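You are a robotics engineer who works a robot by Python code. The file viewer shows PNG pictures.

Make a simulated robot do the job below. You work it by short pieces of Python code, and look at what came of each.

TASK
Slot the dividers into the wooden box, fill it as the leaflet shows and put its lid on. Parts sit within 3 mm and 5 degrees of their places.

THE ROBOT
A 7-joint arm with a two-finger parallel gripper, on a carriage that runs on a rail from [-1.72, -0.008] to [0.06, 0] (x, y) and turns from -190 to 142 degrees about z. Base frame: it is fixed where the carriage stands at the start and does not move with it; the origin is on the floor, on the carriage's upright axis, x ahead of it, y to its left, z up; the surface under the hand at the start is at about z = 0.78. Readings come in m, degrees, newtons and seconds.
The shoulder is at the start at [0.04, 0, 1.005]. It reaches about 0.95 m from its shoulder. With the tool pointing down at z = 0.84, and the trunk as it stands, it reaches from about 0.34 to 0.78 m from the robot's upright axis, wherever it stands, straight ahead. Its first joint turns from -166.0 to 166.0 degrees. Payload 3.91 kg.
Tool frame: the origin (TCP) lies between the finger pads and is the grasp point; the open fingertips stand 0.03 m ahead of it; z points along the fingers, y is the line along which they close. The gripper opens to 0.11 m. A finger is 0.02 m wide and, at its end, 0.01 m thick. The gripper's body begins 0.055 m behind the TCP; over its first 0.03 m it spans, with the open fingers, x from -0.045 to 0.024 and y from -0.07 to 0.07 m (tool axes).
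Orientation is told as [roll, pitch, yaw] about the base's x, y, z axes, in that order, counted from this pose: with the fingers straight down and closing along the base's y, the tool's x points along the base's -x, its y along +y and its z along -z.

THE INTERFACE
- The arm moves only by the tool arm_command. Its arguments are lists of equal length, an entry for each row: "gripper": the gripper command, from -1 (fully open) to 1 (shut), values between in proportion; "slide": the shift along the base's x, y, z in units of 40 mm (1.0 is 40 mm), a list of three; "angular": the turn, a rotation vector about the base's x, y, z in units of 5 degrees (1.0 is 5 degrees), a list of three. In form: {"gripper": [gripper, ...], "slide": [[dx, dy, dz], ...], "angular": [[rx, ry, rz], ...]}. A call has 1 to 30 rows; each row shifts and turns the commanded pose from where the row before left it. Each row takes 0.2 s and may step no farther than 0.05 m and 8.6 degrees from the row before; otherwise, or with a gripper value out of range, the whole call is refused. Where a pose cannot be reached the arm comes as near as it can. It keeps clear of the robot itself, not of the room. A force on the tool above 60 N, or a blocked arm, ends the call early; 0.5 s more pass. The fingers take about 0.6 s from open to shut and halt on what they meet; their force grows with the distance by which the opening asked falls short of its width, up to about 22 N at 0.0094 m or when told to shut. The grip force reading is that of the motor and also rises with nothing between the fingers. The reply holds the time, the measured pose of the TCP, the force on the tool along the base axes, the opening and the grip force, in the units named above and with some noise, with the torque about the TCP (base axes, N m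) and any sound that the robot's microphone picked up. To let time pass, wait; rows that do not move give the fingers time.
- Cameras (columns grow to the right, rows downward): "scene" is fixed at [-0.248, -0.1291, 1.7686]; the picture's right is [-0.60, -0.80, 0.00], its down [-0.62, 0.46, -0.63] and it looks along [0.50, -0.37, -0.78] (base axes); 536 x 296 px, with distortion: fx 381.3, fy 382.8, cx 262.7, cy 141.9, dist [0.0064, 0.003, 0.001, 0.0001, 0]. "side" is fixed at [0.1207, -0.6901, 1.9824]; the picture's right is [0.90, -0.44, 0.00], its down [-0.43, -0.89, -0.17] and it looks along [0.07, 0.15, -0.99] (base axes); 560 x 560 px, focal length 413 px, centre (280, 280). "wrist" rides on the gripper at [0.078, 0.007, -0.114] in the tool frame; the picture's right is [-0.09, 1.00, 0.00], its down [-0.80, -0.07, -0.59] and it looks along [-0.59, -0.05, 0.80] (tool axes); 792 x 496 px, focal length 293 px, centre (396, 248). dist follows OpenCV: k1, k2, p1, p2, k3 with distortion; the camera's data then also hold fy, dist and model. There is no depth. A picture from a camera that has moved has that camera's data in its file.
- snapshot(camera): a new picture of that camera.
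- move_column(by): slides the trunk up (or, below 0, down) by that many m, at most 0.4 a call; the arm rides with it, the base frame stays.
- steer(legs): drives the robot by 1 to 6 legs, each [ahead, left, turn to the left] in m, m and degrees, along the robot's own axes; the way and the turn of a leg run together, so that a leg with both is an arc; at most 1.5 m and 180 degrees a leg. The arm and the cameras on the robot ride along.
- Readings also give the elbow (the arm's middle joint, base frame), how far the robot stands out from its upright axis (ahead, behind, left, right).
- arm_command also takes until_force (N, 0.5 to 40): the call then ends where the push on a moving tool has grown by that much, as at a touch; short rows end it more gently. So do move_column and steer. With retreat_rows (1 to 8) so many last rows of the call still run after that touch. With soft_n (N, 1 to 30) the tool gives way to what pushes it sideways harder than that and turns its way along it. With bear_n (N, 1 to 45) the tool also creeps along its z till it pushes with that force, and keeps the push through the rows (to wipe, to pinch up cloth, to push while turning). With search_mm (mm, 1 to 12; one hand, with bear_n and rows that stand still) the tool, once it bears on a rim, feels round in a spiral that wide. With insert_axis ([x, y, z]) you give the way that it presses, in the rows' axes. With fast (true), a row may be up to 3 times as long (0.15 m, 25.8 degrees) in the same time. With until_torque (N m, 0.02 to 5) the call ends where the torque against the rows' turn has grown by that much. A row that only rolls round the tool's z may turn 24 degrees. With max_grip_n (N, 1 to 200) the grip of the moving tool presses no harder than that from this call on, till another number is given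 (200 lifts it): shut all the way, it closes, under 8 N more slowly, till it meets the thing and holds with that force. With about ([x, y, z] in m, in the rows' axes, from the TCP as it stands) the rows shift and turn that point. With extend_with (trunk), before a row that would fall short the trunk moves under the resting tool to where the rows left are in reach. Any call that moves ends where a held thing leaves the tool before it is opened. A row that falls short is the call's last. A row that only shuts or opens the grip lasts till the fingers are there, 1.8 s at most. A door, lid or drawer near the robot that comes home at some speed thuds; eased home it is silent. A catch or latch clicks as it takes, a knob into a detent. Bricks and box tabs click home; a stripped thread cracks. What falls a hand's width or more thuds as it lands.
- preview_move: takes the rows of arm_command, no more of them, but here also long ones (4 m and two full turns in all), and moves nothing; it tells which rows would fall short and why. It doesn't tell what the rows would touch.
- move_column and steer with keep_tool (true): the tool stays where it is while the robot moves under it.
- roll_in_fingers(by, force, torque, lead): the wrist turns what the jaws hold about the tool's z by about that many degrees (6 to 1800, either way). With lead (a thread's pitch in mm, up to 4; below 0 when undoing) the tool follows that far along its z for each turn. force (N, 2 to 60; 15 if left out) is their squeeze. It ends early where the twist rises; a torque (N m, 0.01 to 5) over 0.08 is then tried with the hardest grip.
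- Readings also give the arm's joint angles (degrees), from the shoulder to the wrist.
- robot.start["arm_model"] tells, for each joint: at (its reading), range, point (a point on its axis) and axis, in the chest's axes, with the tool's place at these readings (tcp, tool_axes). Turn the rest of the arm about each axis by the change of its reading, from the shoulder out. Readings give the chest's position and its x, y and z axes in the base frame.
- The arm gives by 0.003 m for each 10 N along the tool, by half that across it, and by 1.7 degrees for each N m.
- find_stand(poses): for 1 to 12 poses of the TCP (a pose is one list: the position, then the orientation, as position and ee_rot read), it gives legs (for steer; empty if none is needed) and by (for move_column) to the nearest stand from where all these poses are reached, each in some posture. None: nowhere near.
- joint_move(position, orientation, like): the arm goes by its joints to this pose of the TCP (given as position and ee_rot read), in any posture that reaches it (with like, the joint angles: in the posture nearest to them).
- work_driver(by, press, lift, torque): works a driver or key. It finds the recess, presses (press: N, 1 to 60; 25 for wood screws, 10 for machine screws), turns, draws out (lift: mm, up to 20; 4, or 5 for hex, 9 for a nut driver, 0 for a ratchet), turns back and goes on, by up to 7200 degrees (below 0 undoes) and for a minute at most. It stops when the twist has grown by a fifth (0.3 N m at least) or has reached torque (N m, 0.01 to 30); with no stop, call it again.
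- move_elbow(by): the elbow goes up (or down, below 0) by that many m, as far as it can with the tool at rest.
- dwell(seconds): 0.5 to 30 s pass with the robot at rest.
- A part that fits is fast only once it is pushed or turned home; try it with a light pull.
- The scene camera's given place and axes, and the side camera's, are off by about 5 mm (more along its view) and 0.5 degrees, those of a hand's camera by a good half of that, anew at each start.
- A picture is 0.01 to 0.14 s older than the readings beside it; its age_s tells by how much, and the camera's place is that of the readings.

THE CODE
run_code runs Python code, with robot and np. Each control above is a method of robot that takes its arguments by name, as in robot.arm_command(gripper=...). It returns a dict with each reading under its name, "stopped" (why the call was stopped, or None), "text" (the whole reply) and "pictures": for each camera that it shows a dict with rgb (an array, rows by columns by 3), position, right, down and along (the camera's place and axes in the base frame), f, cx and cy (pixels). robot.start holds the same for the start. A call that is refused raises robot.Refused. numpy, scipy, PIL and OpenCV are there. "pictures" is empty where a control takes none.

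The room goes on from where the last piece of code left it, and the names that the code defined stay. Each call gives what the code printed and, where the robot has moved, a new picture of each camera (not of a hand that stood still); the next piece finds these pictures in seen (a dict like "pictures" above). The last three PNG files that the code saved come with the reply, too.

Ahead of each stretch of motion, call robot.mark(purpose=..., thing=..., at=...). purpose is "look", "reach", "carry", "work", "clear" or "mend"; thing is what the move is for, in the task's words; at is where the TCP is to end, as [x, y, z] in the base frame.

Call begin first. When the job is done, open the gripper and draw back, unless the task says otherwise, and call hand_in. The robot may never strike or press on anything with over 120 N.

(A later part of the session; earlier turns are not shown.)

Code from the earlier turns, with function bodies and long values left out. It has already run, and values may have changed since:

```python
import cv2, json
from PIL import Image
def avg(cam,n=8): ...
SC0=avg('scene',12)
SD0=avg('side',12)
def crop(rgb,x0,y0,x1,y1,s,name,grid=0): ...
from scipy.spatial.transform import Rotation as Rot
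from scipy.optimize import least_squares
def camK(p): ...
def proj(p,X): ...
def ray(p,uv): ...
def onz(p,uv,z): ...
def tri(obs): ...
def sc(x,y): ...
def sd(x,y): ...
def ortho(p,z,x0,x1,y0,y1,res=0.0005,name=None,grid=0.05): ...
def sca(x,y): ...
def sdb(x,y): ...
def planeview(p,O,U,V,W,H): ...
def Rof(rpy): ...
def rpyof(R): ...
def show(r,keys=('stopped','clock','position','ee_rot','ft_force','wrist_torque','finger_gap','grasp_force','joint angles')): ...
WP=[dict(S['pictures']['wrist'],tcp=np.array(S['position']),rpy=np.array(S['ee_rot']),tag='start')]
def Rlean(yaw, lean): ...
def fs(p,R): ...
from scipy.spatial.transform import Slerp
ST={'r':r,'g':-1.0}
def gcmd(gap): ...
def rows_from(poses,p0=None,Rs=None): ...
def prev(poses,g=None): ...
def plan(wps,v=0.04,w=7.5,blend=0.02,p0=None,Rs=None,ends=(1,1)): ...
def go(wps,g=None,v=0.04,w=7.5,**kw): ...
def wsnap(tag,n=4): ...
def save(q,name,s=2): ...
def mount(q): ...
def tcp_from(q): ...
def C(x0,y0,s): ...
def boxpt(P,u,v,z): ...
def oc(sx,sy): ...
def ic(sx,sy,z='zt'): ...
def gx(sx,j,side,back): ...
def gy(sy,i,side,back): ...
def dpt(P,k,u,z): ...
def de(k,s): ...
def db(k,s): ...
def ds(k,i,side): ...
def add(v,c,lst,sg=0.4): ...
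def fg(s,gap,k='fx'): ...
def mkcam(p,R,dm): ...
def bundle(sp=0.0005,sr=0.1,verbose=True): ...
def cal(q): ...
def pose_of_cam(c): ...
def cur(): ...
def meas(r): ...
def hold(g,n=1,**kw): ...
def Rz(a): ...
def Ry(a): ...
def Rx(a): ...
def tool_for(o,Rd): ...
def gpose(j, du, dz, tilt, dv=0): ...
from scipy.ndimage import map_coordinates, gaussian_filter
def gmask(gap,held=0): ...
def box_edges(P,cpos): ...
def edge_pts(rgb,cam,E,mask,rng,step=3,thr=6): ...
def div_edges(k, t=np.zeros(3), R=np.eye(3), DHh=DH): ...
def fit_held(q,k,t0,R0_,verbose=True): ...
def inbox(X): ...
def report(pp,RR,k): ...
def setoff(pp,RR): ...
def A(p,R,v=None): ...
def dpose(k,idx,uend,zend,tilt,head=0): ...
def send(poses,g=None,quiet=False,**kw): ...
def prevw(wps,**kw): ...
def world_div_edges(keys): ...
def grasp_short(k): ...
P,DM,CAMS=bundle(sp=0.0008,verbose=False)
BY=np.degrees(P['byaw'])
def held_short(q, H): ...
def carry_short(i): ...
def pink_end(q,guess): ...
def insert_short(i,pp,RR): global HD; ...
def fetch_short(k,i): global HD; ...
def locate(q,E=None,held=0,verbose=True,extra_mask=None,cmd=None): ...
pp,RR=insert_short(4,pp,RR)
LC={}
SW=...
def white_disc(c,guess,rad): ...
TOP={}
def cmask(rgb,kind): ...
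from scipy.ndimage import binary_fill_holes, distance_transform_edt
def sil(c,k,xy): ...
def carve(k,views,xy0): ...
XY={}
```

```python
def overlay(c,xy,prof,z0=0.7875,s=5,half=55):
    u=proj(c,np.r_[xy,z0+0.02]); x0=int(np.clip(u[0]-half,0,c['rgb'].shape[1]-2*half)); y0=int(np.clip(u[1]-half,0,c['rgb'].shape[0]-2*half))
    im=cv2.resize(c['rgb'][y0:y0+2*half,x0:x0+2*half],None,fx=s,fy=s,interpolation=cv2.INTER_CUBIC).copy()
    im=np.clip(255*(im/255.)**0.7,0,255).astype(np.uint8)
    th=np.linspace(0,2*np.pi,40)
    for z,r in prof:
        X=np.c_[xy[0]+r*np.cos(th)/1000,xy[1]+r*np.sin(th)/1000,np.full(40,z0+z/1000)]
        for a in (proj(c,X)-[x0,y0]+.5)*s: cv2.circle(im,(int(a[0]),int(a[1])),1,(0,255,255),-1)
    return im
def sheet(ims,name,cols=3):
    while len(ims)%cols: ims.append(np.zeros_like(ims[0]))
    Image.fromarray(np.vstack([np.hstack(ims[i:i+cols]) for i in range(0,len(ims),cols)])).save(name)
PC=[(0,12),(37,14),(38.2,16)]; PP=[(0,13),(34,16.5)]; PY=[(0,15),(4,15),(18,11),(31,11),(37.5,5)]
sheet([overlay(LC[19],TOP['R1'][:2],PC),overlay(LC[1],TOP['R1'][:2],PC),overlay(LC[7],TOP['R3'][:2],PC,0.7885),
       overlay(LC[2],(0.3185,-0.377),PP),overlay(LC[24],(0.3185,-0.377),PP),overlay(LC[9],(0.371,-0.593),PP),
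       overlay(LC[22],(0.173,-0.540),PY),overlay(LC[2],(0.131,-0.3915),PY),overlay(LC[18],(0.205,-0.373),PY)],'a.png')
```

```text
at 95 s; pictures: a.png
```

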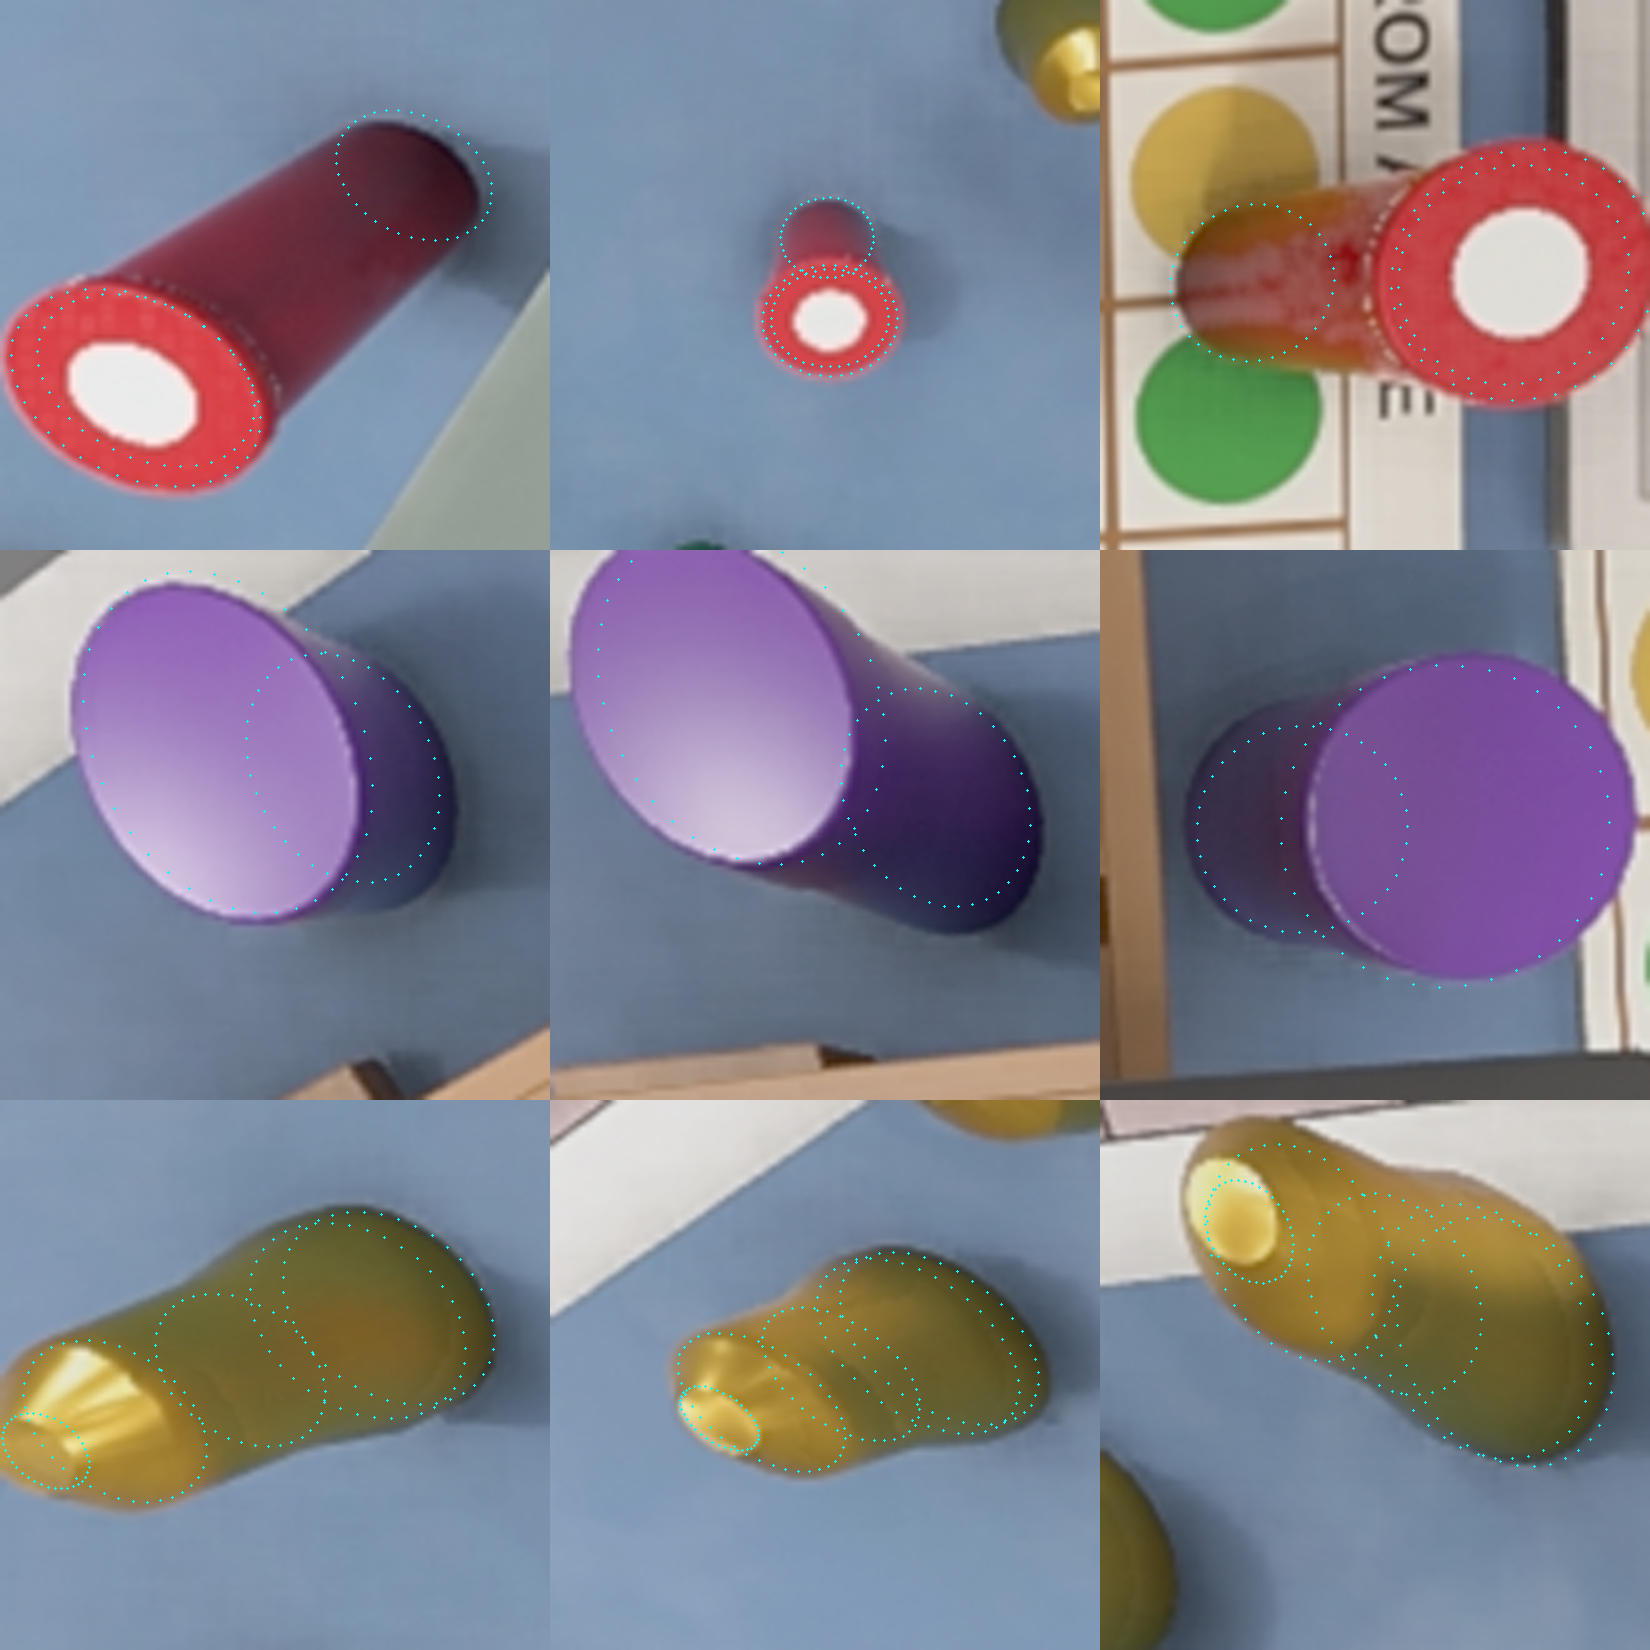

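```python
PROF={'C':[(0,10.7),(36.5,14.3),(36.51,16.3),(38,16.3)],'P':[(0,14.8),(12,14.8),(24,15.3),(36,16.3),(37,16.0)],'Y':[(0,15.3),(4,15.5),(10,14.3),(18,11.8),(25,11.7),(31,11.7),(38,5)]}
KIND={'G':'C','R':'C','P':'P','Y':'Y'}
TH=np.linspace(0,2*np.pi,180,endpoint=False)
def model_pts(c,base,prof,kind,Rm=np.eye(3)):
    """points (segment index, fraction, angle) on the outline, and on the top's rings"""
    pr=np.array(prof,float); idx=[]
    for i in range(len(pr)-1):
        n=max(int(np.hypot(*(pr[i+1]-pr[i]))/0.7),1); idx+=[i+k/n for k in range(n)]
    idx=np.array(idx+[len(pr)-1.]); I,T=np.meshgrid(idx,TH,indexing='ij')
    U=proj(c,lathe(base,pr,I,T,Rm)); lo=np.floor(U.reshape(-1,2).min(0))-4; hi=U.reshape(-1,2).max(0)+5; s=4
    m=np.zeros(((hi-lo)[::-1]*s).astype(int),np.uint8)
    for i in range(len(idx)-1): cv2.fillConvexPoly(m,cv2.convexHull(((np.r_[U[i],U[i+1]]-lo)*s*16).astype(np.int32)),1,8,4)
    D=gaussian_filter(distance_transform_edt(m)-distance_transform_edt(1-m),2.0)/s; gy_,gx_=np.gradient(D)
    V=(U-lo)*s; d=map_coordinates(D,[V[...,1],V[...,0]],order=1); out={}
    for i,j in zip(*np.where(d<0.35)):
        key=tuple((U[i,j]/3).astype(int))
        if key not in out or d[i,j]<out[key][0]:
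            v=V[i,j].astype(int); n=-np.array([gx_[v[1],v[0]],gy_[v[1],v[0]]]); out[key]=(d[i,j],I[i,j],T[i,j],n/np.linalg.norm(n))
    L=[o[1:] for o in out.values()]
    if kind in 'CP':
        for j in range(0,180,4):
            if d[-1,j]>2.0:
                t=U[-1,(j+1)%180]-U[-1,j-1]; L.append((idx[-1],TH[j],np.array([t[1],-t[0]])/np.linalg.norm(t)))
    return np.array([l[0] for l in L]),np.array([l[1] for l in L]),np.array([l[2] for l in L])
def lathe(base,pr,I,T,Rm=np.eye(3)):
    k=np.arange(len(pr)); z=np.interp(I,k,pr[:,0])/1000; r=np.interp(I,k,pr[:,1])/1000
    top=np.array([0,0,0.038])
    return (np.stack([r*np.cos(T),r*np.sin(T),z],-1)-top)@Rm.T+top+base
def search(c,U,N,rng,mask=None,thr=7):
    if 'sm' not in c: c['sm']=gaussian_filter(255*(c['rgb']/255.)**0.7,(0.6,0.6,0))
    s=np.arange(-rng-1,rng+1.01,0.25); Q=U[:,None]+s[None,:,None]*N[:,None]
    pr=np.stack([map_coordinates(c['sm'][...,k],[Q[...,1],Q[...,0]],order=1,mode='nearest') for k in range(3)],-1)
    g=np.linalg.norm(pr[:,4:]-pr[:,:-4],axis=2); ss=s[2:-2]; off=np.zeros(len(U)); ok=np.zeros(len(U),bool); H,W=c['rgb'].shape[:2]
    for a in range(len(U)):
        i=int(np.argmax(g[a])); u=U[a]
        if not(3<u[0]<W-4 and 3<u[1]<H-4) or (mask is not None and not mask[int(u[1]),int(u[0])]): continue
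        if g[a,i]<thr or i<2 or i>len(ss)-3: continue
        lo,hi=max(i-4,0),min(i+5,len(ss)); w=np.clip(g[a,lo:hi]-0.6*g[a,i],0,None); off[a]=w@ss[lo:hi]/w.sum(); ok[a]=True
    return U+off[:,None]*N,ok
def rho(e): return np.sign(e)*np.sqrt(np.log1p(e*e))
def fit_kind(kind,items,sz):
    pr0=np.array(PROF[kind],float); names=list(items); n=len(pr0)
    x=np.zeros(2*n+2*len(names))
    def un(x): return pr0+x[:2*n].reshape(n,2)*np.c_[sz,np.full(n,1.0)],{k:np.array(items[k][0])+np.r_[x[2*n+2*i:2*n+2*i+2]*0.003,0] for i,k in enumerate(names)}
    for rng in (4,3,2,1.5):
        pr,B=un(x); data=[]
        for k in names:
            for v in items[k][1]:
                c=LC[v]; I,T,N=model_pts(c,B[k],pr,kind); U,ok=search(c,proj(c,lathe(B[k],pr,I,T)),N,rng,gmask(WP[v]['gap'])); data.append((k,c,I[ok],T[ok],N[ok],U[ok]))
        def res(x,raw=False):
            pr,B=un(x); e=np.concatenate([((proj(c,lathe(B[k],pr,I,T))-U)*N).sum(1) for k,c,I,T,N,U in data])
            return e if raw else np.r_[rho(e/(0.3*rng/1.5))*0.6,x]
        x=least_squares(res,x).x
    pr,B=un(x); print(kind,pr.round(2).tolist(),B,'med',np.median(abs(res(x,True))).round(2)); return pr,B
ZM=0.7875
prC,B1=fit_kind('C',{'R1':([0.1355,-0.6121,ZM],(1,18,19,21,24)),'G3':([0.0391,-0.6965,ZM],(1,18)),'R3':([0.3714,-0.7207,ZM+.001],(3,7)),'G6':([0.431,-0.6466,ZM+.001],(7,8,9,12))},[0.01,1,1,1])
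prP,B2=fit_kind('P',{'P1':([0.3185,-0.378,ZM],(1,2,15,18,21,24)),'P2':([0.3715,-0.593,ZM],(2,7,8,9,12,13))},[0.01,0.01,0.01,1,1])
prY,B3=fit_kind('Y',{'Y1':([0.131,-0.3915,ZM],(2,15,18)),'Y2':([0.204,-0.372,ZM],(2,15,18,21)),'Y3':([0.173,-0.540,ZM],(1,15,16,18,19,21,22,24)),'Y4':([-0.028,-0.643,ZM],(1,15))},[0.01,0.01,0.01,0.01,0.01,1,1])
```

```text
C [[0.0, 11.35], [36.61, 14.96], [36.5, 16.67], [37.98, 16.81]] {'R1': array([ 0.1354, -0.6122,  0.7875]), 'G3': array([ 0.0391, -0.697 ,  0.7875]), 'R3': array([ 0.3715, -0.7203,  0.7885]), 'G6': array([ 0.4311, -0.647 ,  0.7885])} med 0.37
P [[0.0, 15.39], [12.0, 14.91], [24.0, 15.19], [36.38, 16.13], [38.06, 16.12]] {'P1': array([ 0.3178, -0.3783,  0.7875]), 'P2': array([ 0.3719, -0.5932,  0.7875])} med 0.38
Y [[0.0, 15.97], [4.0, 16.53], [10.0, 15.1], [18.0, 12.48], [25.0, 12.21], [32.52, 11.47], [37.99, 5.57]] {'Y1': array([ 0.1314, -0.3925,  0.7875]), 'Y2': array([ 0.2045, -0.3712,  0.7875]), 'Y3': array([ 0.1723, -0.5405,  0.7875]), 'Y4': array([-0.0313, -0.6447,  0.7875])} med 0.35
at 95 s; pictures: none, as the robot has not moved
```

```python
PROF['C']=[(0,11.3),(36.5,14.9),(36.51,16.65),(38,16.7)]; PROF['P']=[(0,15.35),(12,14.9),(24,15.2),(36.4,16.1),(38,16.1)]; PROF['Y']=[(0,16),(4,16.45),(10,15.1),(18,12.45),(25,12.2),(32.4,11.5),(38,5.5)]
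BASE={**B1,**B2,**B3}; BASE['R2']=np.array([0.2756,-0.6044,ZM])
def blob_center(c,g,rad=5):
    u=proj(c,g); x0,y0=int(round(u[0]))-rad,int(round(u[1]))-rad
    w=c['rgb'][y0:y0+2*rad+1,x0:x0+2*rad+1].astype(float).min(2)
    for it in range(3):
        yy,xx=np.mgrid[y0:y0+2*rad+1,x0:x0+2*rad+1]
        ww=np.clip(w-0.5*(w.max()+np.percentile(w,35)),0,None)*(np.hypot(xx-u[0],yy-u[1])<(4.5 if it==0 else 3.5))
        u=np.array([(ww*xx).sum(),(ww*yy).sum()])/ww.sum()
    return u
def recal(c,X,U):
    def mk(y):
        d=dict(c); Rr=Rot.from_rotvec(y[3:]*np.radians(.5)).as_matrix(); d['position']=c['position']+y[:3]*.006
        for k in ('right','down','along'): d[k]=Rr@c[k]
        return d
    s=least_squares(lambda y: np.r_[((proj(mk(y),X)-U)/0.3).ravel(),y],np.zeros(6),loss='soft_l1'); print('res',(proj(mk(s.x),X)-U).round(1).tolist()); return mk(s.x)
kn=['R1','R2','R3','G3','G6']; CAL={}
for nm,c,cf,pk in (('side',SD0,sd,[(602,284),(766,588),(264,828),(113,518),(1107,92),(1430,455)]),('scene',SC0,sc,[(380,712),(710,533),(1092,938),(745,1159),(93,345),(474,86)])):
    X=[BASE[k]+[0,0,.038] for k in kn]; U=[blob_center(c,x+[-.003,-.001,0]) for x in X]
    X+=[oc(1,1)(P),oc(1,-1)(P),oc(-1,-1)(P),oc(-1,1)(P),de('S1',1)(P),de('L2',1)(P)]; U+=[cf(*p) for p in pk]
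    CAL[nm]=recal(c,np.array(X),np.array(U))
for k in ('G1','G2','G4','G5','G3'):
    g=np.r_[SW[k],0.8255]+[0.004,0.002,0]; us=[blob_center(CAL[n],g) for n in ('side','scene')]
    print(k,onz(CAL['side'],us[0],0.8255),tri([(CAL['side'],us[0]),(CAL['scene'],us[1])]))
c_=C(325,100,10); d_=C(265,360,9)
for nm,a,b in (('lid +x+y',(97,298),(772,68)),('lid -x+y',(655,768),(94,438)),('lid -x-y',(965,518),(328,900)),('lid +x-y',(400,95),(1017,520)),('knob',(532,370),(561,490))):
    print(nm,tri([(CAL['scene'],c_(*a)),(CAL['side'],d_(*b))]))
```

```text
res [[0.1, 0.0], [0.1, -0.0], [-0.1, 0.2], [0.2, 0.1], [-0.1, 0.2], [0.2, 0.3], [-0.2, -0.3], [0.1, -0.4], [-0.4, -0.2], [0.0, -0.1], [-0.0, 0.0]]
res [[0.1, -0.2], [0.0, -0.0], [0.0, 0.2], [-0.1, -0.2], [0.1, 0.1], [-0.4, -0.1], [0.2, -0.1], [0.2, 0.3], [-0.3, -0.0], [0.1, 0.1], [-0.1, 0.1]]
G1 [-0.031  -0.3878  0.8255] (array([-0.034 , -0.3835,  0.8074]), [np.float64(0.0007667392637034161), np.float64(0.0007667392637034162)])
G2 [-0.0553 -0.54    0.8255] (array([-0.0568, -0.5388,  0.8158]), [np.float64(5.79148480158306e-05), np.float64(5.791484801583395e-05)])
G4 [ 0.1298 -0.7348  0.8255] (array([ 0.1297, -0.7348,  0.8259]), [np.float64(0.00010936778226180999), np.float64(0.00010936778226179397)])
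G5 [ 0.1939 -0.7685  0.8255] (array([ 0.1937, -0.7687,  0.8253]), [np.float64(0.00029923572562686536), np.float64(0.00029923572562685815)])
G3 [ 0.0388 -0.6966  0.8255] (array([ 0.0386, -0.6967,  0.8254]), [np.float64(0.0002284923108355882), np.float64(0.00022849231083552622)])
lid +x+y (array([ 0.2838, -0.8112,  0.8109]), [np.float64(0.0013411746478884843), np.float64(0.0013411746478885296)])
lid -x+y (array([ 0.0483, -0.8202,  0.8096]), [np.float64(0.0006102380665216679), np.float64(0.0006102380665215202)])
lid -x-y (array([ 0.0543, -0.9696,  0.811 ]), [np.float64(0.0008963348103540709), np.float64(0.0008963348103540191)])
lid +x-y (array([ 0.2907, -0.9625,  0.8074]), [np.float64(0.00051895330741025), np.float64(0.0005189533074101997)])
knob (array([ 0.1692, -0.8915,  0.8275]), [np.float64(0.0001863329957634561), np.float64(0.000186332995763137)])
at 95 s; pictures: none, as the robot has not moved
```

```python
def fixed(n,k=6):
    q=avg(n,k); c=dict(CAL[n]); c['rgb']=q['rgb']; return c
sc1=fixed('scene'); sd1=fixed('side')
for k,g in (('G1',[-0.031,-0.3878,0.8255]),('G2',[-0.0568,-0.5388,0.816])):
    us=[blob_center(c,np.array(g)) for c in (sd1,sc1)]; print(k,tri([(sd1,us[0]),(sc1,us[1])]))
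b=white_disc(LC[1],np.array([-0.0568,-0.5388,0.816]),0.012); print(tri([(LC[1],b[0]),(sd1,us[0]),(sc1,us[1])]),b[1])
BASE['G4']=np.array([0.1297,-0.7348,ZM]); BASE['G5']=np.array([0.1938,-0.7686,ZM])
crop(sc1['rgb'],270,205,390,296,8,'a.png',10)
Image.fromarray(np.hstack([overlay(LC[1],(-0.0568,-0.5388),PROF['C'],0.778),overlay(LC[2],(-0.0568,-0.5388),PROF['C'],0.778)])).save('b.png')
p,R=cur()
for k,lean in (('G5',0),('G5',-6),('G5',-10),('R3',0),('R3',-6),('R3',-10),('G4',0),('G6',0)):
    RG=Rlean(-90,lean); t=BASE[k]+[0,0,0.031]-RG@[0,0,0.03]
    print(k,lean,prev([(p+[0,0,.05],R),(t+[0,0.02,0.05],RG),(t+[0,0,0.025],RG),(t,RG)])[:110])
```

```text
G1 (array([-0.0307, -0.3872,  0.8244]), [np.float64(0.0004129014967725893), np.float64(0.0004129014967726259)])
G2 (array([-0.0569, -0.5388,  0.8154]), [np.float64(1.0509003181647941e-06), np.float64(1.0509003184071936e-06)])
(array([-0.0568, -0.539 ,  0.8152]), [np.float64(0.0002761115923876185), np.float64(0.00019700302512679155), np.float64(9.104501571350567e-05)]) 0.0078338178791595
G5 0 every row is in reach
G5 -6 every row is in reach
G5 -10 every row is in reach
R3 0 would fall short: row 3 (row 3: the arm is stretched; short by 0.007 m and 0.0 degrees; the last pose is in re
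R3 -6 every row is in reach
R3 -10 every row is in reach
G4 0 every row is in reach
G6 0 every row is in reach
at 95 s; pictures: scene, wrist, side, a.png, b.png
```

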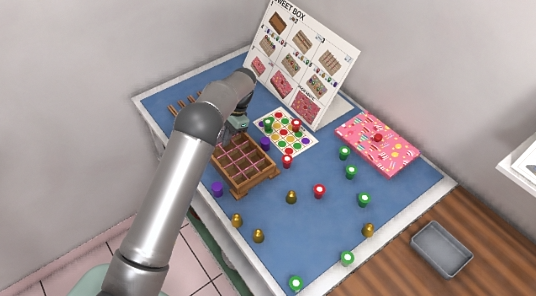

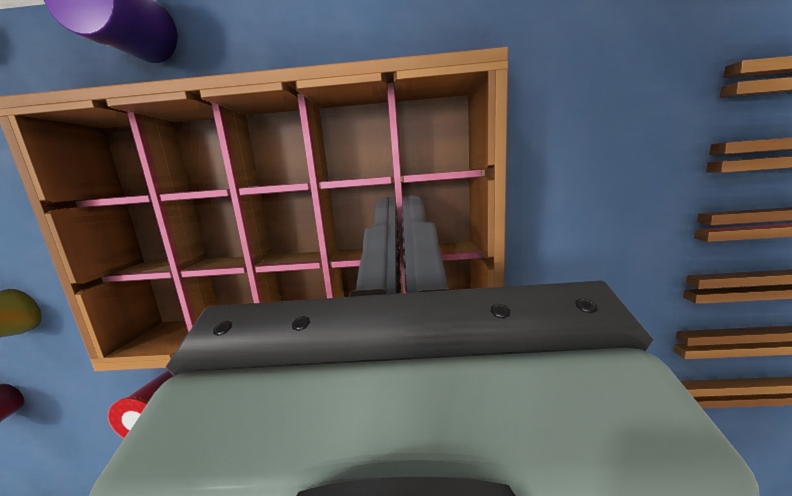

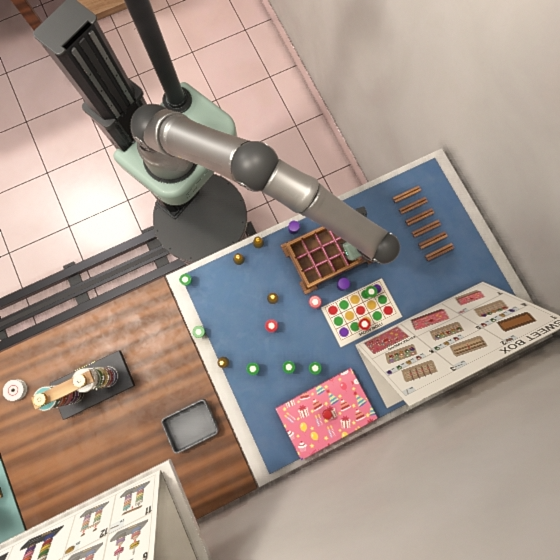

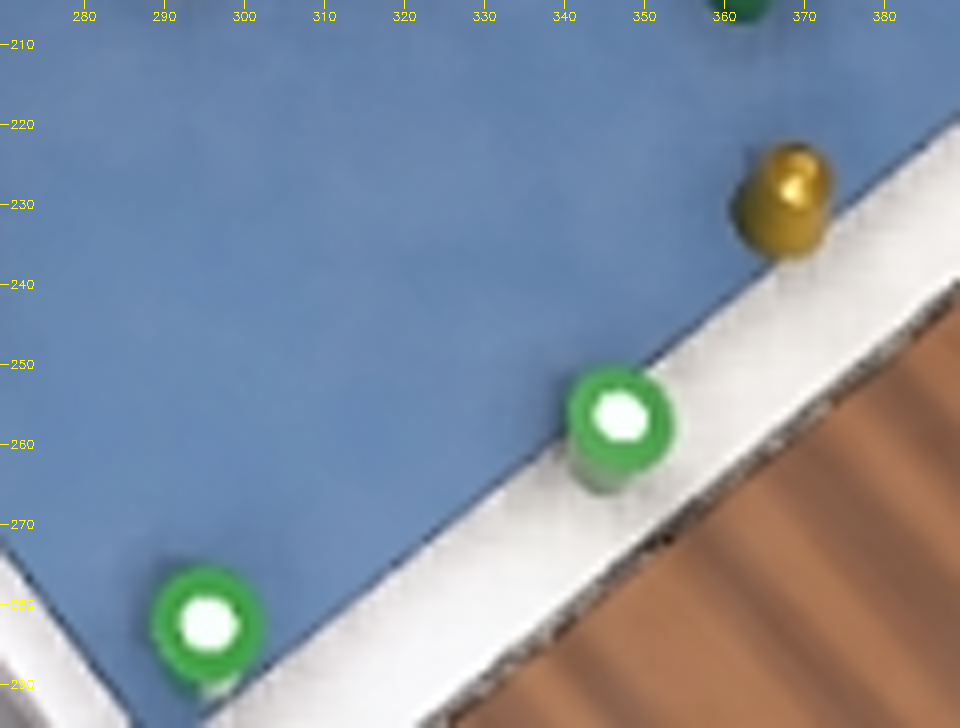

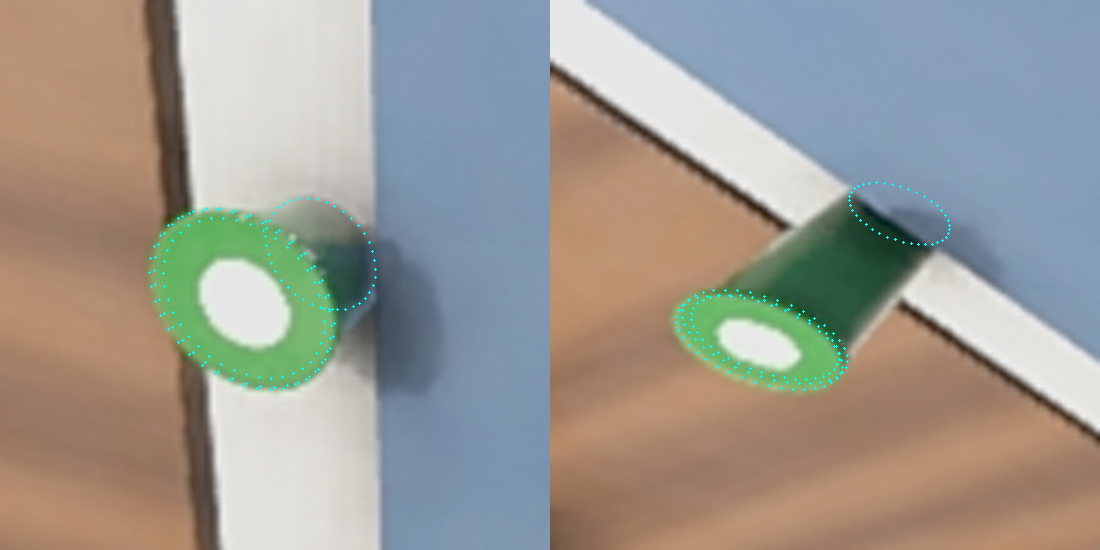

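```python
BASE['G1']=np.array([-0.0307,-0.3872,ZM]); BASE['G2']=np.array([-0.0568,-0.5389,0.7775])
ZFL=P['zt']-0.0412
WID={'C':0.033,'P':0.032,'Y':0.0235}
def cell(i,j): return boxpt(P,(i-3)*0.043,j*0.043,ZFL)     # i 1..5 along +x; j -1 far, 0, +1 near
def now_pose(q):
    p,R=tcp_from(q); pc,Rc=cur()
    return (p+q['tcp']+2*pc)/4,Rot.from_matrix([R,Rof(q['rpy'])]).mean().as_matrix()
def fit_sweet(c,base,kind,mask,sg=(.003,.003,.0006),tilt=0.01,rngs=(6,4,2.5,1.5),Rm0=np.eye(3)):
    pr=np.array(PROF[kind],float); sg=np.r_[sg,np.radians([tilt,tilt])]; y=np.zeros(5)
    un=lambda y:(base+y[:3]*sg[:3],Rot.from_rotvec(np.r_[y[3:]*sg[3:],0]).as_matrix()@Rm0)
    for rng in rngs:
        B,Rm=un(y); I,T,N=model_pts(c,B,pr,kind,Rm); U,ok=search(c,proj(c,lathe(B,pr,I,T,Rm)),N,rng,mask); I,T,N,U=I[ok],T[ok],N[ok],U[ok]
        def res(y,raw=False):
            B,Rm=un(y); e=((proj(c,lathe(B,pr,I,T,Rm))-U)*N).sum(1)
            return e if raw else np.r_[rho(e/(0.35*rng/1.5))*0.6,y]
        y=least_squares(res,y).x
    e=res(y,True); B,Rm=un(y)
    return B,Rm,(len(e),round(float(np.median(abs(e))),2))
def draw(c,B,kind,Rm=np.eye(3),half=65,s=4):
    pr=np.array(PROF[kind],float); I,T,N=model_pts(c,B,pr,kind,Rm); U=proj(c,lathe(B,pr,I,T,Rm))
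    u=U.mean(0); x0=int(np.clip(u[0]-half,0,c['rgb'].shape[1]-2*half)); y0=int(np.clip(u[1]-half,0,c['rgb'].shape[0]-2*half))
    im=cv2.resize(c['rgb'][y0:y0+2*half,x0:x0+2*half],None,fx=s,fy=s,interpolation=cv2.INTER_CUBIC); im=np.clip(255*(im/255.)**0.75,0,255).astype(np.uint8)
    for a in (U-[x0,y0]+.5)*s: cv2.circle(im,(int(a[0]),int(a[1])),1,(0,255,255),-1)
    return im
JOB={}; IMS=[]
def ramp(poses,z0,g0,g1):
    # keep the opening till the fingertips are above z0, then change it
    out=[];up=False
    for p,R in poses:
        out.append(g1 if up else g0); up=up or (p+R@[0,0,0.03])[2]>z0
    return out
def reach(k,i,j,depth,yaw=-90,lean=0,first=None):
    kind=KIND[k[0]]; RG=Rlean(yaw+BY,lean); tip=BASE[k]+[0,0,0.038-depth]; G=tip-RG@[0,0,0.03]
    JOB.clear(); JOB.update(k=k,kind=kind,i=i,j=j,depth=depth,RG=RG,G=G); IMS.clear()
    p,R=cur(); pre=G+[0,0,depth+0.012]; zs=0.882
    d=pre-p; d[2]=0; L_=np.linalg.norm(d); u=d/L_*min(0.025,L_/3)
    Sl=Slerp([0,1],Rot.from_matrix([R,RG])); f=np.linalg.norm(u)/L_
    wps=[(np.r_[p[:2],max(p[2]+0.008,0.872)],R,0.02),(np.r_[(p+u)[:2],zs+0.004],Sl(f*0.5).as_matrix(),0.03),(np.r_[(pre-u)[:2],zs],Sl(1-f*0.3).as_matrix(),0.04),(pre,RG,0.02)]
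    t=prevw(wps); assert 'every row' in t,t
    poses,_=plan(wps,w=8.0)
    robot.mark(purpose='reach',thing=NAME[k[0]],at=G.round(4).tolist())
    r=send(poses,ramp(poses,0.838,ST['g'],gcmd(WID[kind]+0.016))); assert not r['stopped']
    q=wsnap('pre'+k,3); pn,Rn=now_pose(q); c=mkcam(pn,Rn,DM); c['rgb']=q['rgb']
    B,_,info=fit_sweet(c,BASE[k],kind,gmask(q['gap'])); IMS.append(draw(c,B,kind))
    JOB['rel']=B-pn; JOB['Rn']=Rn
    JOB['goal']=cur()[0]+(B-pn)+[0,0,0.038-depth]-Rn@[0,0,0.03]
    print(k,'seen off by mm',((B-BASE[k])*1000).round(1),info,'goal vs plan',((JOB['goal']-G)*1000).round(1))
    sheet(list(IMS),'a.png',1)
NAME={'G':'green sweet','R':'red sweet','P':'purple sweet','Y':'gold sweet'}
robot.mark(purpose='clear',thing='short divider',at=(cur()[0]+[0,0,0.04]).round(4).tolist())
r=hold(gcmd(0.018),1)
reach('G6',4,-1,0.007)
```

```text
t 95.8 pos [ 0.4519 -0.4956  0.8373] err mm [ 0.4 -1.  -0.1] deg [-0.16  0.04  0.22] F [0.8, -0.3, 1.0] T [0.01, 0.03, -0.02] gap 0.0181 grip 0.0 q [-2.2, 55.4, 13.5, 68.5, 1.7, 74.9, 35.6] ['mean force: [0.33, -0.26, -0.07]']
t 97.7 pos [ 0.4304 -0.6488  0.869 ] err mm [-0.7 -1.8  0.5] deg [-0.1   0.3   0.33] F [-0.4, -0.4, 0.1] T [0.0, 0.04, -0.03] gap 0.0493 grip 0.0 q [-2.1, 61.8, 6.7, 46.6, -6.6, 72.0, 32.1] 
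G6 seen off by mm [0.6 0.5 1.2] (70, 0.39) goal vs plan [1.  1.1 1. ]
at 98 s; pictures: scene, wrist, side, a.png
```

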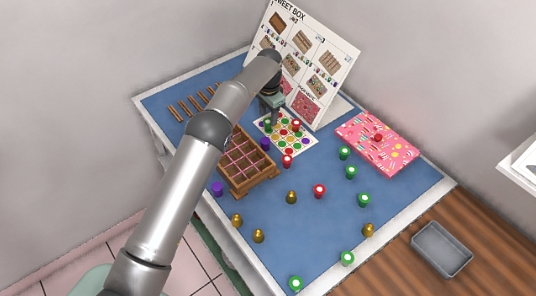

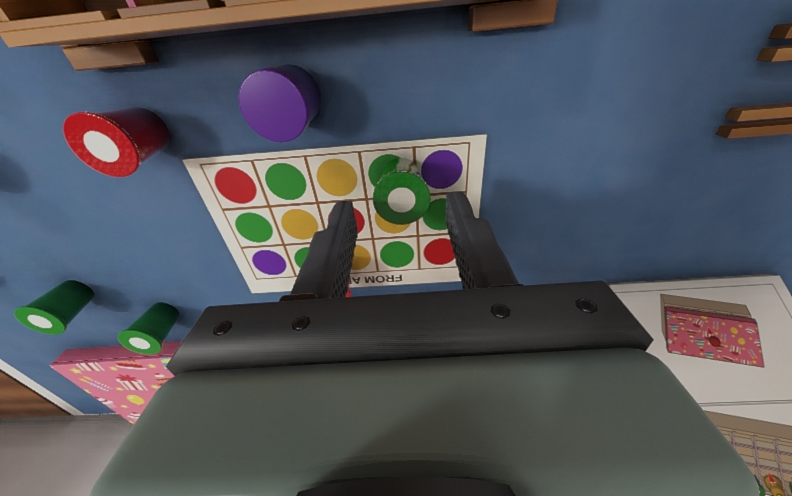

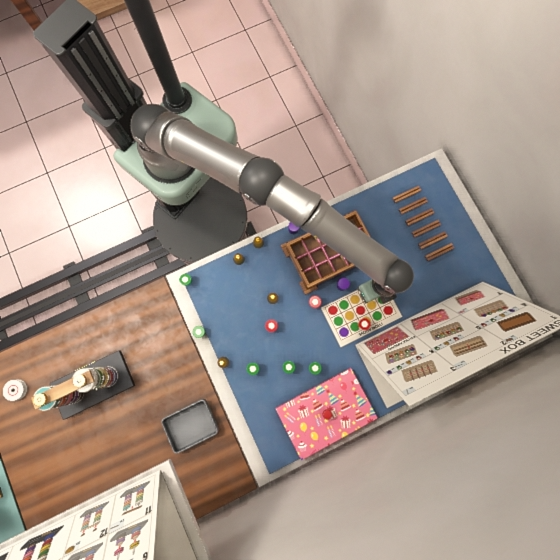

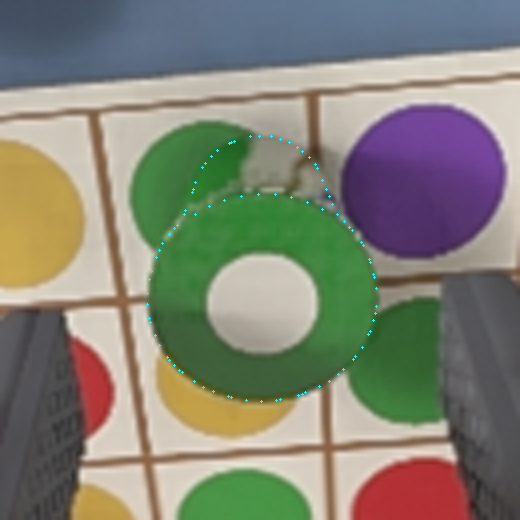

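```python
def grasp(squeeze=0.0045):
    kind=JOB['kind']; p,R=cur(); goal=JOB['goal']
    poses,_=plan([(np.r_[goal[:2],p[2]-0.008],R,0.008),(goal,R,0.008)]); n=len(poses)
    w=WID[kind]; gs=[gcmd(w+0.016)]*(n-1)+[gcmd(w+0.008),gcmd(w+0.008),gcmd(w-squeeze),gcmd(w-squeeze)]
    r=send(poses+[poses[-1]]*3,gs); assert not r['stopped']
    q=wsnap('grip'+JOB['k'],3); inhand(q)
def inhand(q,verbose=True):
    # the sweet's foot relative to the TCP, in base axes at the nominal attitude of the tool
    RG=JOB['RG']; kind=JOB['kind']; c=mkcam(np.zeros(3),RG,DM); c['rgb']=q['rgb']
    b0=JOB.get('b',RG@[0,0,0.03]+[0,0,JOB['depth']-0.038])
    B,Rm,info=fit_sweet(c,b0,kind,gmask(q['gap']+0.002),sg=(.0015,.0015,.0006),tilt=1.5,rngs=(4,2.5,1.5))
    IMS.append(draw(c,B,kind,Rm)); sheet(list(IMS),'a.png',min(len(IMS),3))
    JOB['b']=B; JOB['Rm']=Rm; nom=RG@[0,0,0.03]+[0,0,JOB['depth']-0.038]
    print('in hand: off nominal mm',((B-nom)*1000).round(1),'tilt',np.degrees(Rot.from_matrix(Rm).as_rotvec()).round(1),info)
grasp()
```

```text
t 99.4 pos [ 0.4322 -0.6466  0.8509] err mm [ 0.1 -0.7  0.4] deg [-0.1   0.3   0.33] F [0.6, -0.4, 0.0] T [-0.01, 0.0, -0.02] gap 0.0331 grip 10.5 q [-2.2, 62.7, 6.6, 47.7, -6.6, 69.9, 32.3] ['mean force: [-0.27, -0.23, -0.15]']
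in hand: off nominal mm [ 0.3 -0.3  0.8] tilt [1.  0.3 0. ] (60, 0.23)
at 99 s; pictures: scene, wrist, side, a.png
```

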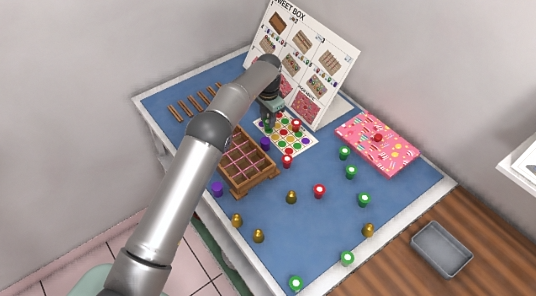

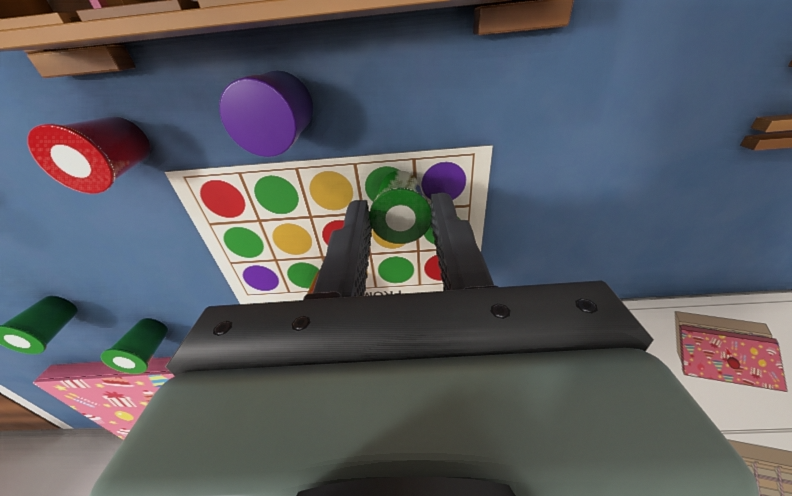

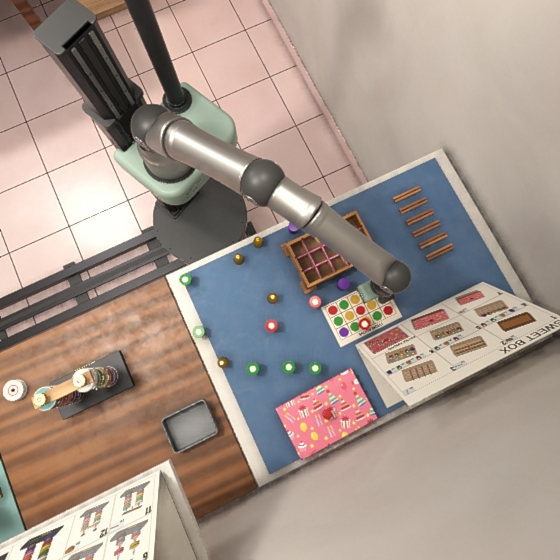

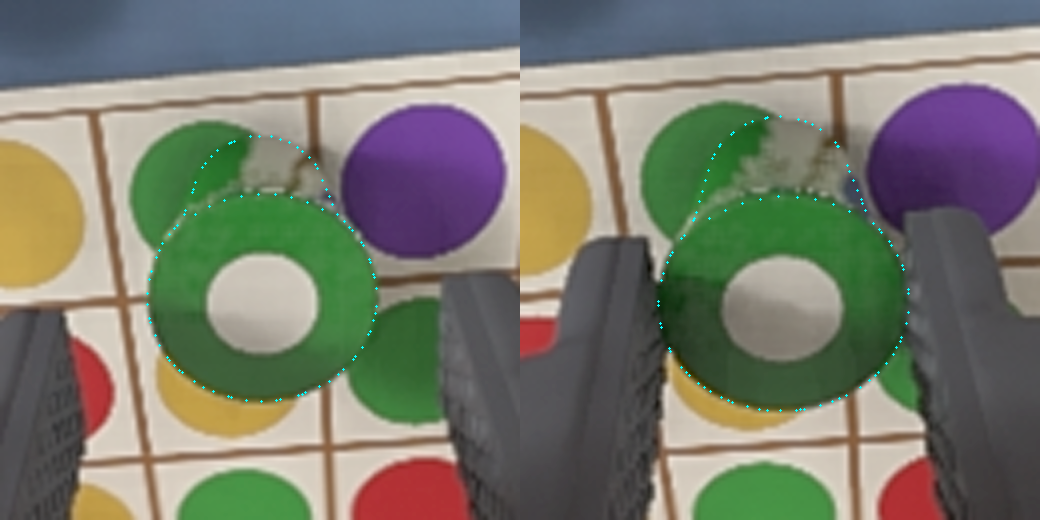

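```python
PROF['C']=[(0,11.35),(36.5,15.0),(36.51,16.8),(38,16.85)]; WID['C']=0.0335
JOB['b'][2]-=0.001
def place_pose(drop=0.0):
    return cell(JOB['i'],JOB['j'])+[0,0,drop]-JOB['b']
def carry(mode='set'):
    """mode: set = down to the floor; rim / top = fingertips end just over the box rim / the neighbours' tops"""
    RG=JOB['RG']; JOB['mode']=mode
    low=min((RG@[x,0,0.03])[2] for x in (-.01,.01))
    z_end={'set':ZFL-JOB['b'][2],'rim':P['zt']+0.0008-low,'top':ZFL+0.038+0.0008-low}[mode]
    T=place_pose(); T[2]=z_end; JOB['T']=T
    p,R=cur(); hov=T+[0,0.0012,0.010 if mode=='set' else 0.007]; zb=-JOB['b'][2]
    d=hov-p; d[2]=0; L_=np.linalg.norm(d); u=d/L_*min(0.022,L_/3)
    wps=[(p+[0,0,0.012],R,0.012),(np.r_[p[:2],0.836+zb],R,0.028),(np.r_[(p+u)[:2],0.851+zb],R,0.03),(np.r_[(hov-u)[:2],0.851+zb],RG,0.04),(np.r_[hov[:2],0.840+zb],RG,0.02),(hov,RG,0.014)]
    t=prevw(wps); assert 'every row' in t,t
    robot.mark(purpose='carry',thing=NAME[JOB['k'][0]],at=T.round(4).tolist())
    r=go(wps); assert not r['stopped']
    q=wsnap('hov'+JOB['k'],3); inhand(q); pp,RR,c=locate(q)
    JOB['pp'],JOB['RR']=pp,RR
    dR=RR@RG.T; mid=JOB['b']+[0,0,0.038]+JOB['Rm']@[0,0,-0.028]    # a point low on its axis
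    e=pp+dR@mid-cell(JOB['i'],JOB['j']); print('over its cell by mm',(e*1000).round(1))
    zt=T[2]-pp[2] if mode!='set' else ZFL-(pp+dR@JOB['b'])[2]
    JOB['move']=np.r_[-e[:2],zt]; print('move',(JOB['move']*1000).round(1))
carry('set')
```

```text
t 101.7 pos [ 0.43   -0.5314  0.8634] err mm [ 0.7 -1.1 -0.5] deg [-0.1   0.4   0.23] F [0.4, -0.8, 0.4] T [0.02, 0.03, 0.01] gap 0.0331 grip 10.8 q [-6.1, 44.6, 6.3, 81.3, -5.9, 54.5, 38.8] 
in hand: off nominal mm [0.3 0.2 1. ] tilt [1.  0.1 0. ] (67, 0.58)
locate: score 422 of 492 pose [ 0.4288 -0.5313  0.8621] [ -0.29   0.03 -89.49] vs cmd [-0.5 -1.  -1.8]
over its cell by mm [-0.8  1.1 19.3]
move [ 0.8 -1.1 -9.3]
at 102 s; pictures: scene, wrist, side, a.png
```

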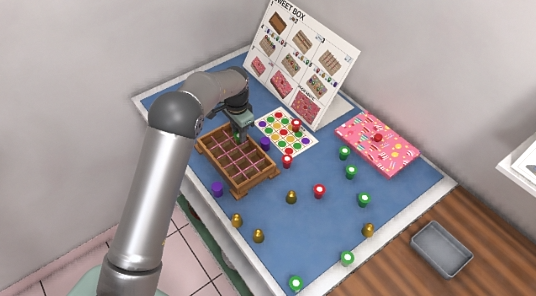

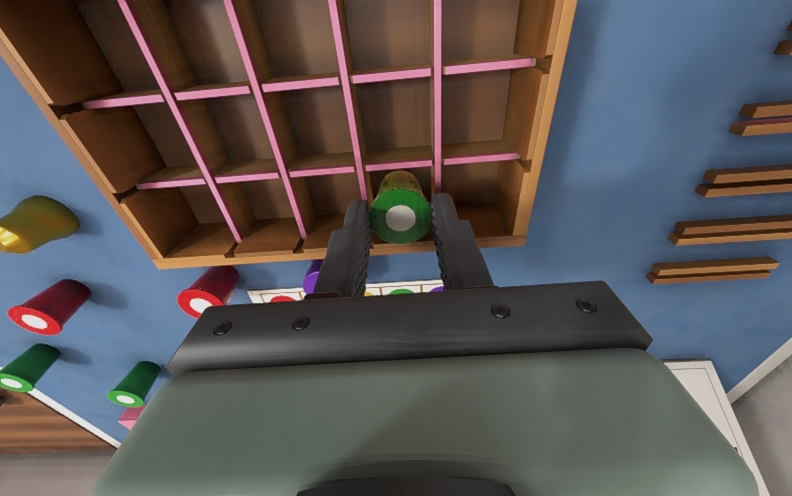

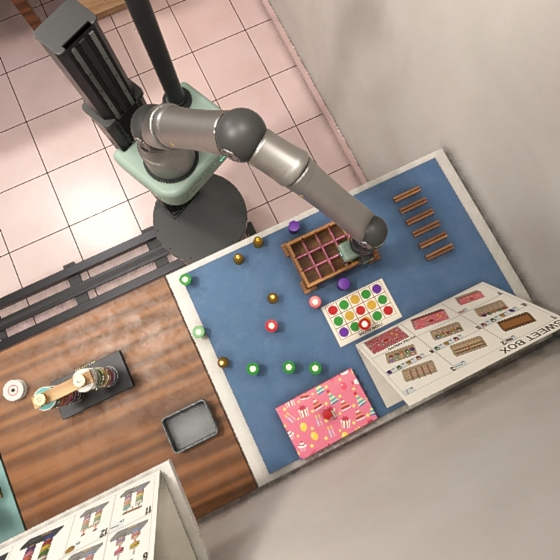

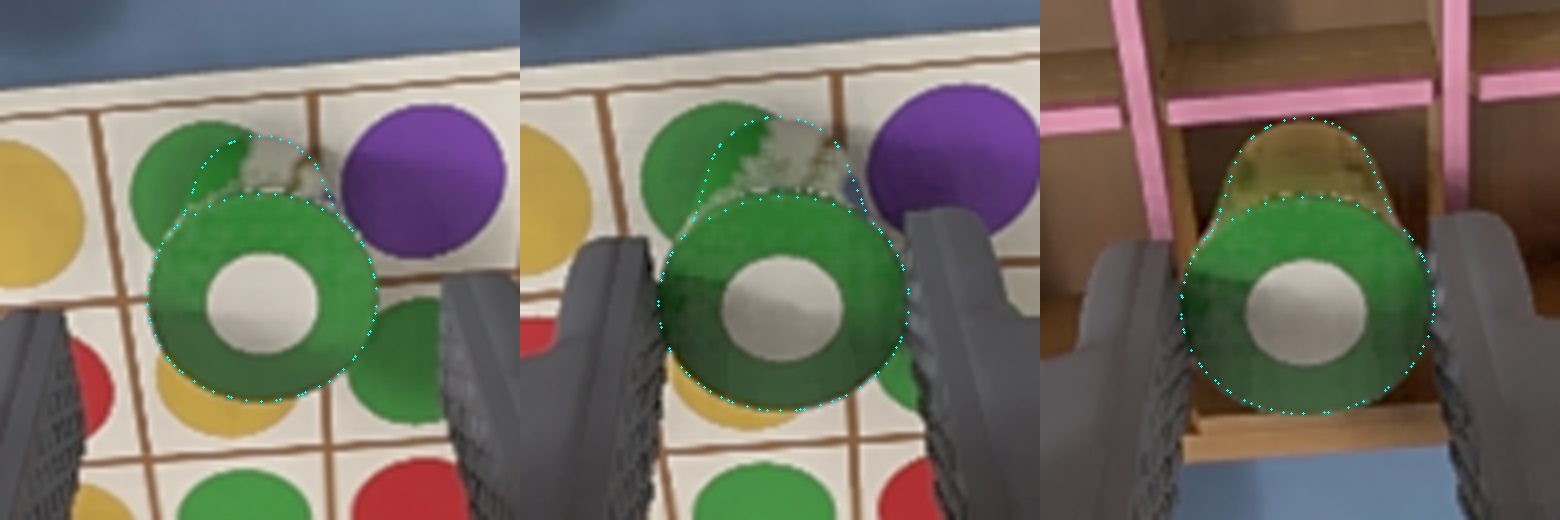

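```python
PLACED={}
def put(opening=0.006):
    p,R=cur(); m=JOB['move'].copy(); kind=JOB['kind']
    if JOB['mode']=='set':
        r=go([(p+np.r_[m[:2],m[2]+0.0025],R,0.004),(p+m+[0,0,-0.0012],R,0.002)],until_force=2)
    else:
        r=go([(p+np.r_[m[:2],m[2]*0.6],R,0.004),(p+m,R,0.003)],until_force=3)
        assert not r['stopped']
    robot.mark(purpose='clear',thing=NAME[JOB['k'][0]],at=(cur()[0]+[0,0,0.02]).round(4).tolist())
    r=hold(gcmd(WID[kind]+opening),1,quiet=True)
    q=wsnap('put'+JOB['k'],3); pp,RR,c=locate(q,verbose=False); C0=cell(JOB['i'],JOB['j'])
    B,Rm,info=fit_sweet(c,C0,kind,gmask(q['gap']+0.002),sg=(.002,.002,.0004),tilt=1.5,rngs=(5,3,2,1.5))
    print(JOB['k'],'placed: off mm',((B-C0)*1000).round(1),'tilt',np.degrees(Rot.from_matrix(Rm).as_rotvec()).round(1),info,'tips over floor mm',round(((pp+RR@[0,0,.03])[2]-ZFL)*1000,1))
    PLACED[JOB['k']]=(JOB['i'],JOB['j'],B); IMS.append(draw(c,B,kind,Rm)); sheet(list(IMS),'b.png',min(len(IMS),4))
put()
```

```text
t 103.0 pos [ 0.4304 -0.5324  0.8529] err mm [ 0.3 -1.  -0.5] deg [-0.1   0.3   0.33] F [-0.5, 0.2, 0.1] T [-0.02, -0.01, -0.02] gap 0.0331 grip 10.3 q [-6.1, 45.7, 6.2, 81.1, -6.0, 53.6, 38.8] 
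t 103.6 pos [ 0.4304 -0.5324  0.8528] err mm [ 0.3 -1.  -0.6] deg [-0.1   0.3   0.33] F [0.0, 0.2, -0.2] T [0.02, -0.03, -0.02] gap 0.0388 grip 0.0 q [-6.1, 45.7, 6.2, 81.1, -6.0, 53.6, 38.8] ['mean force: [-0.18, 0.35, 0.46]']
G6 placed: off mm [ 0.  -1.2  0.3] tilt [-1.1 -1.6  0. ] (80, 0.25) tips over floor mm 29.8
at 104 s; pictures: scene, wrist, side
```

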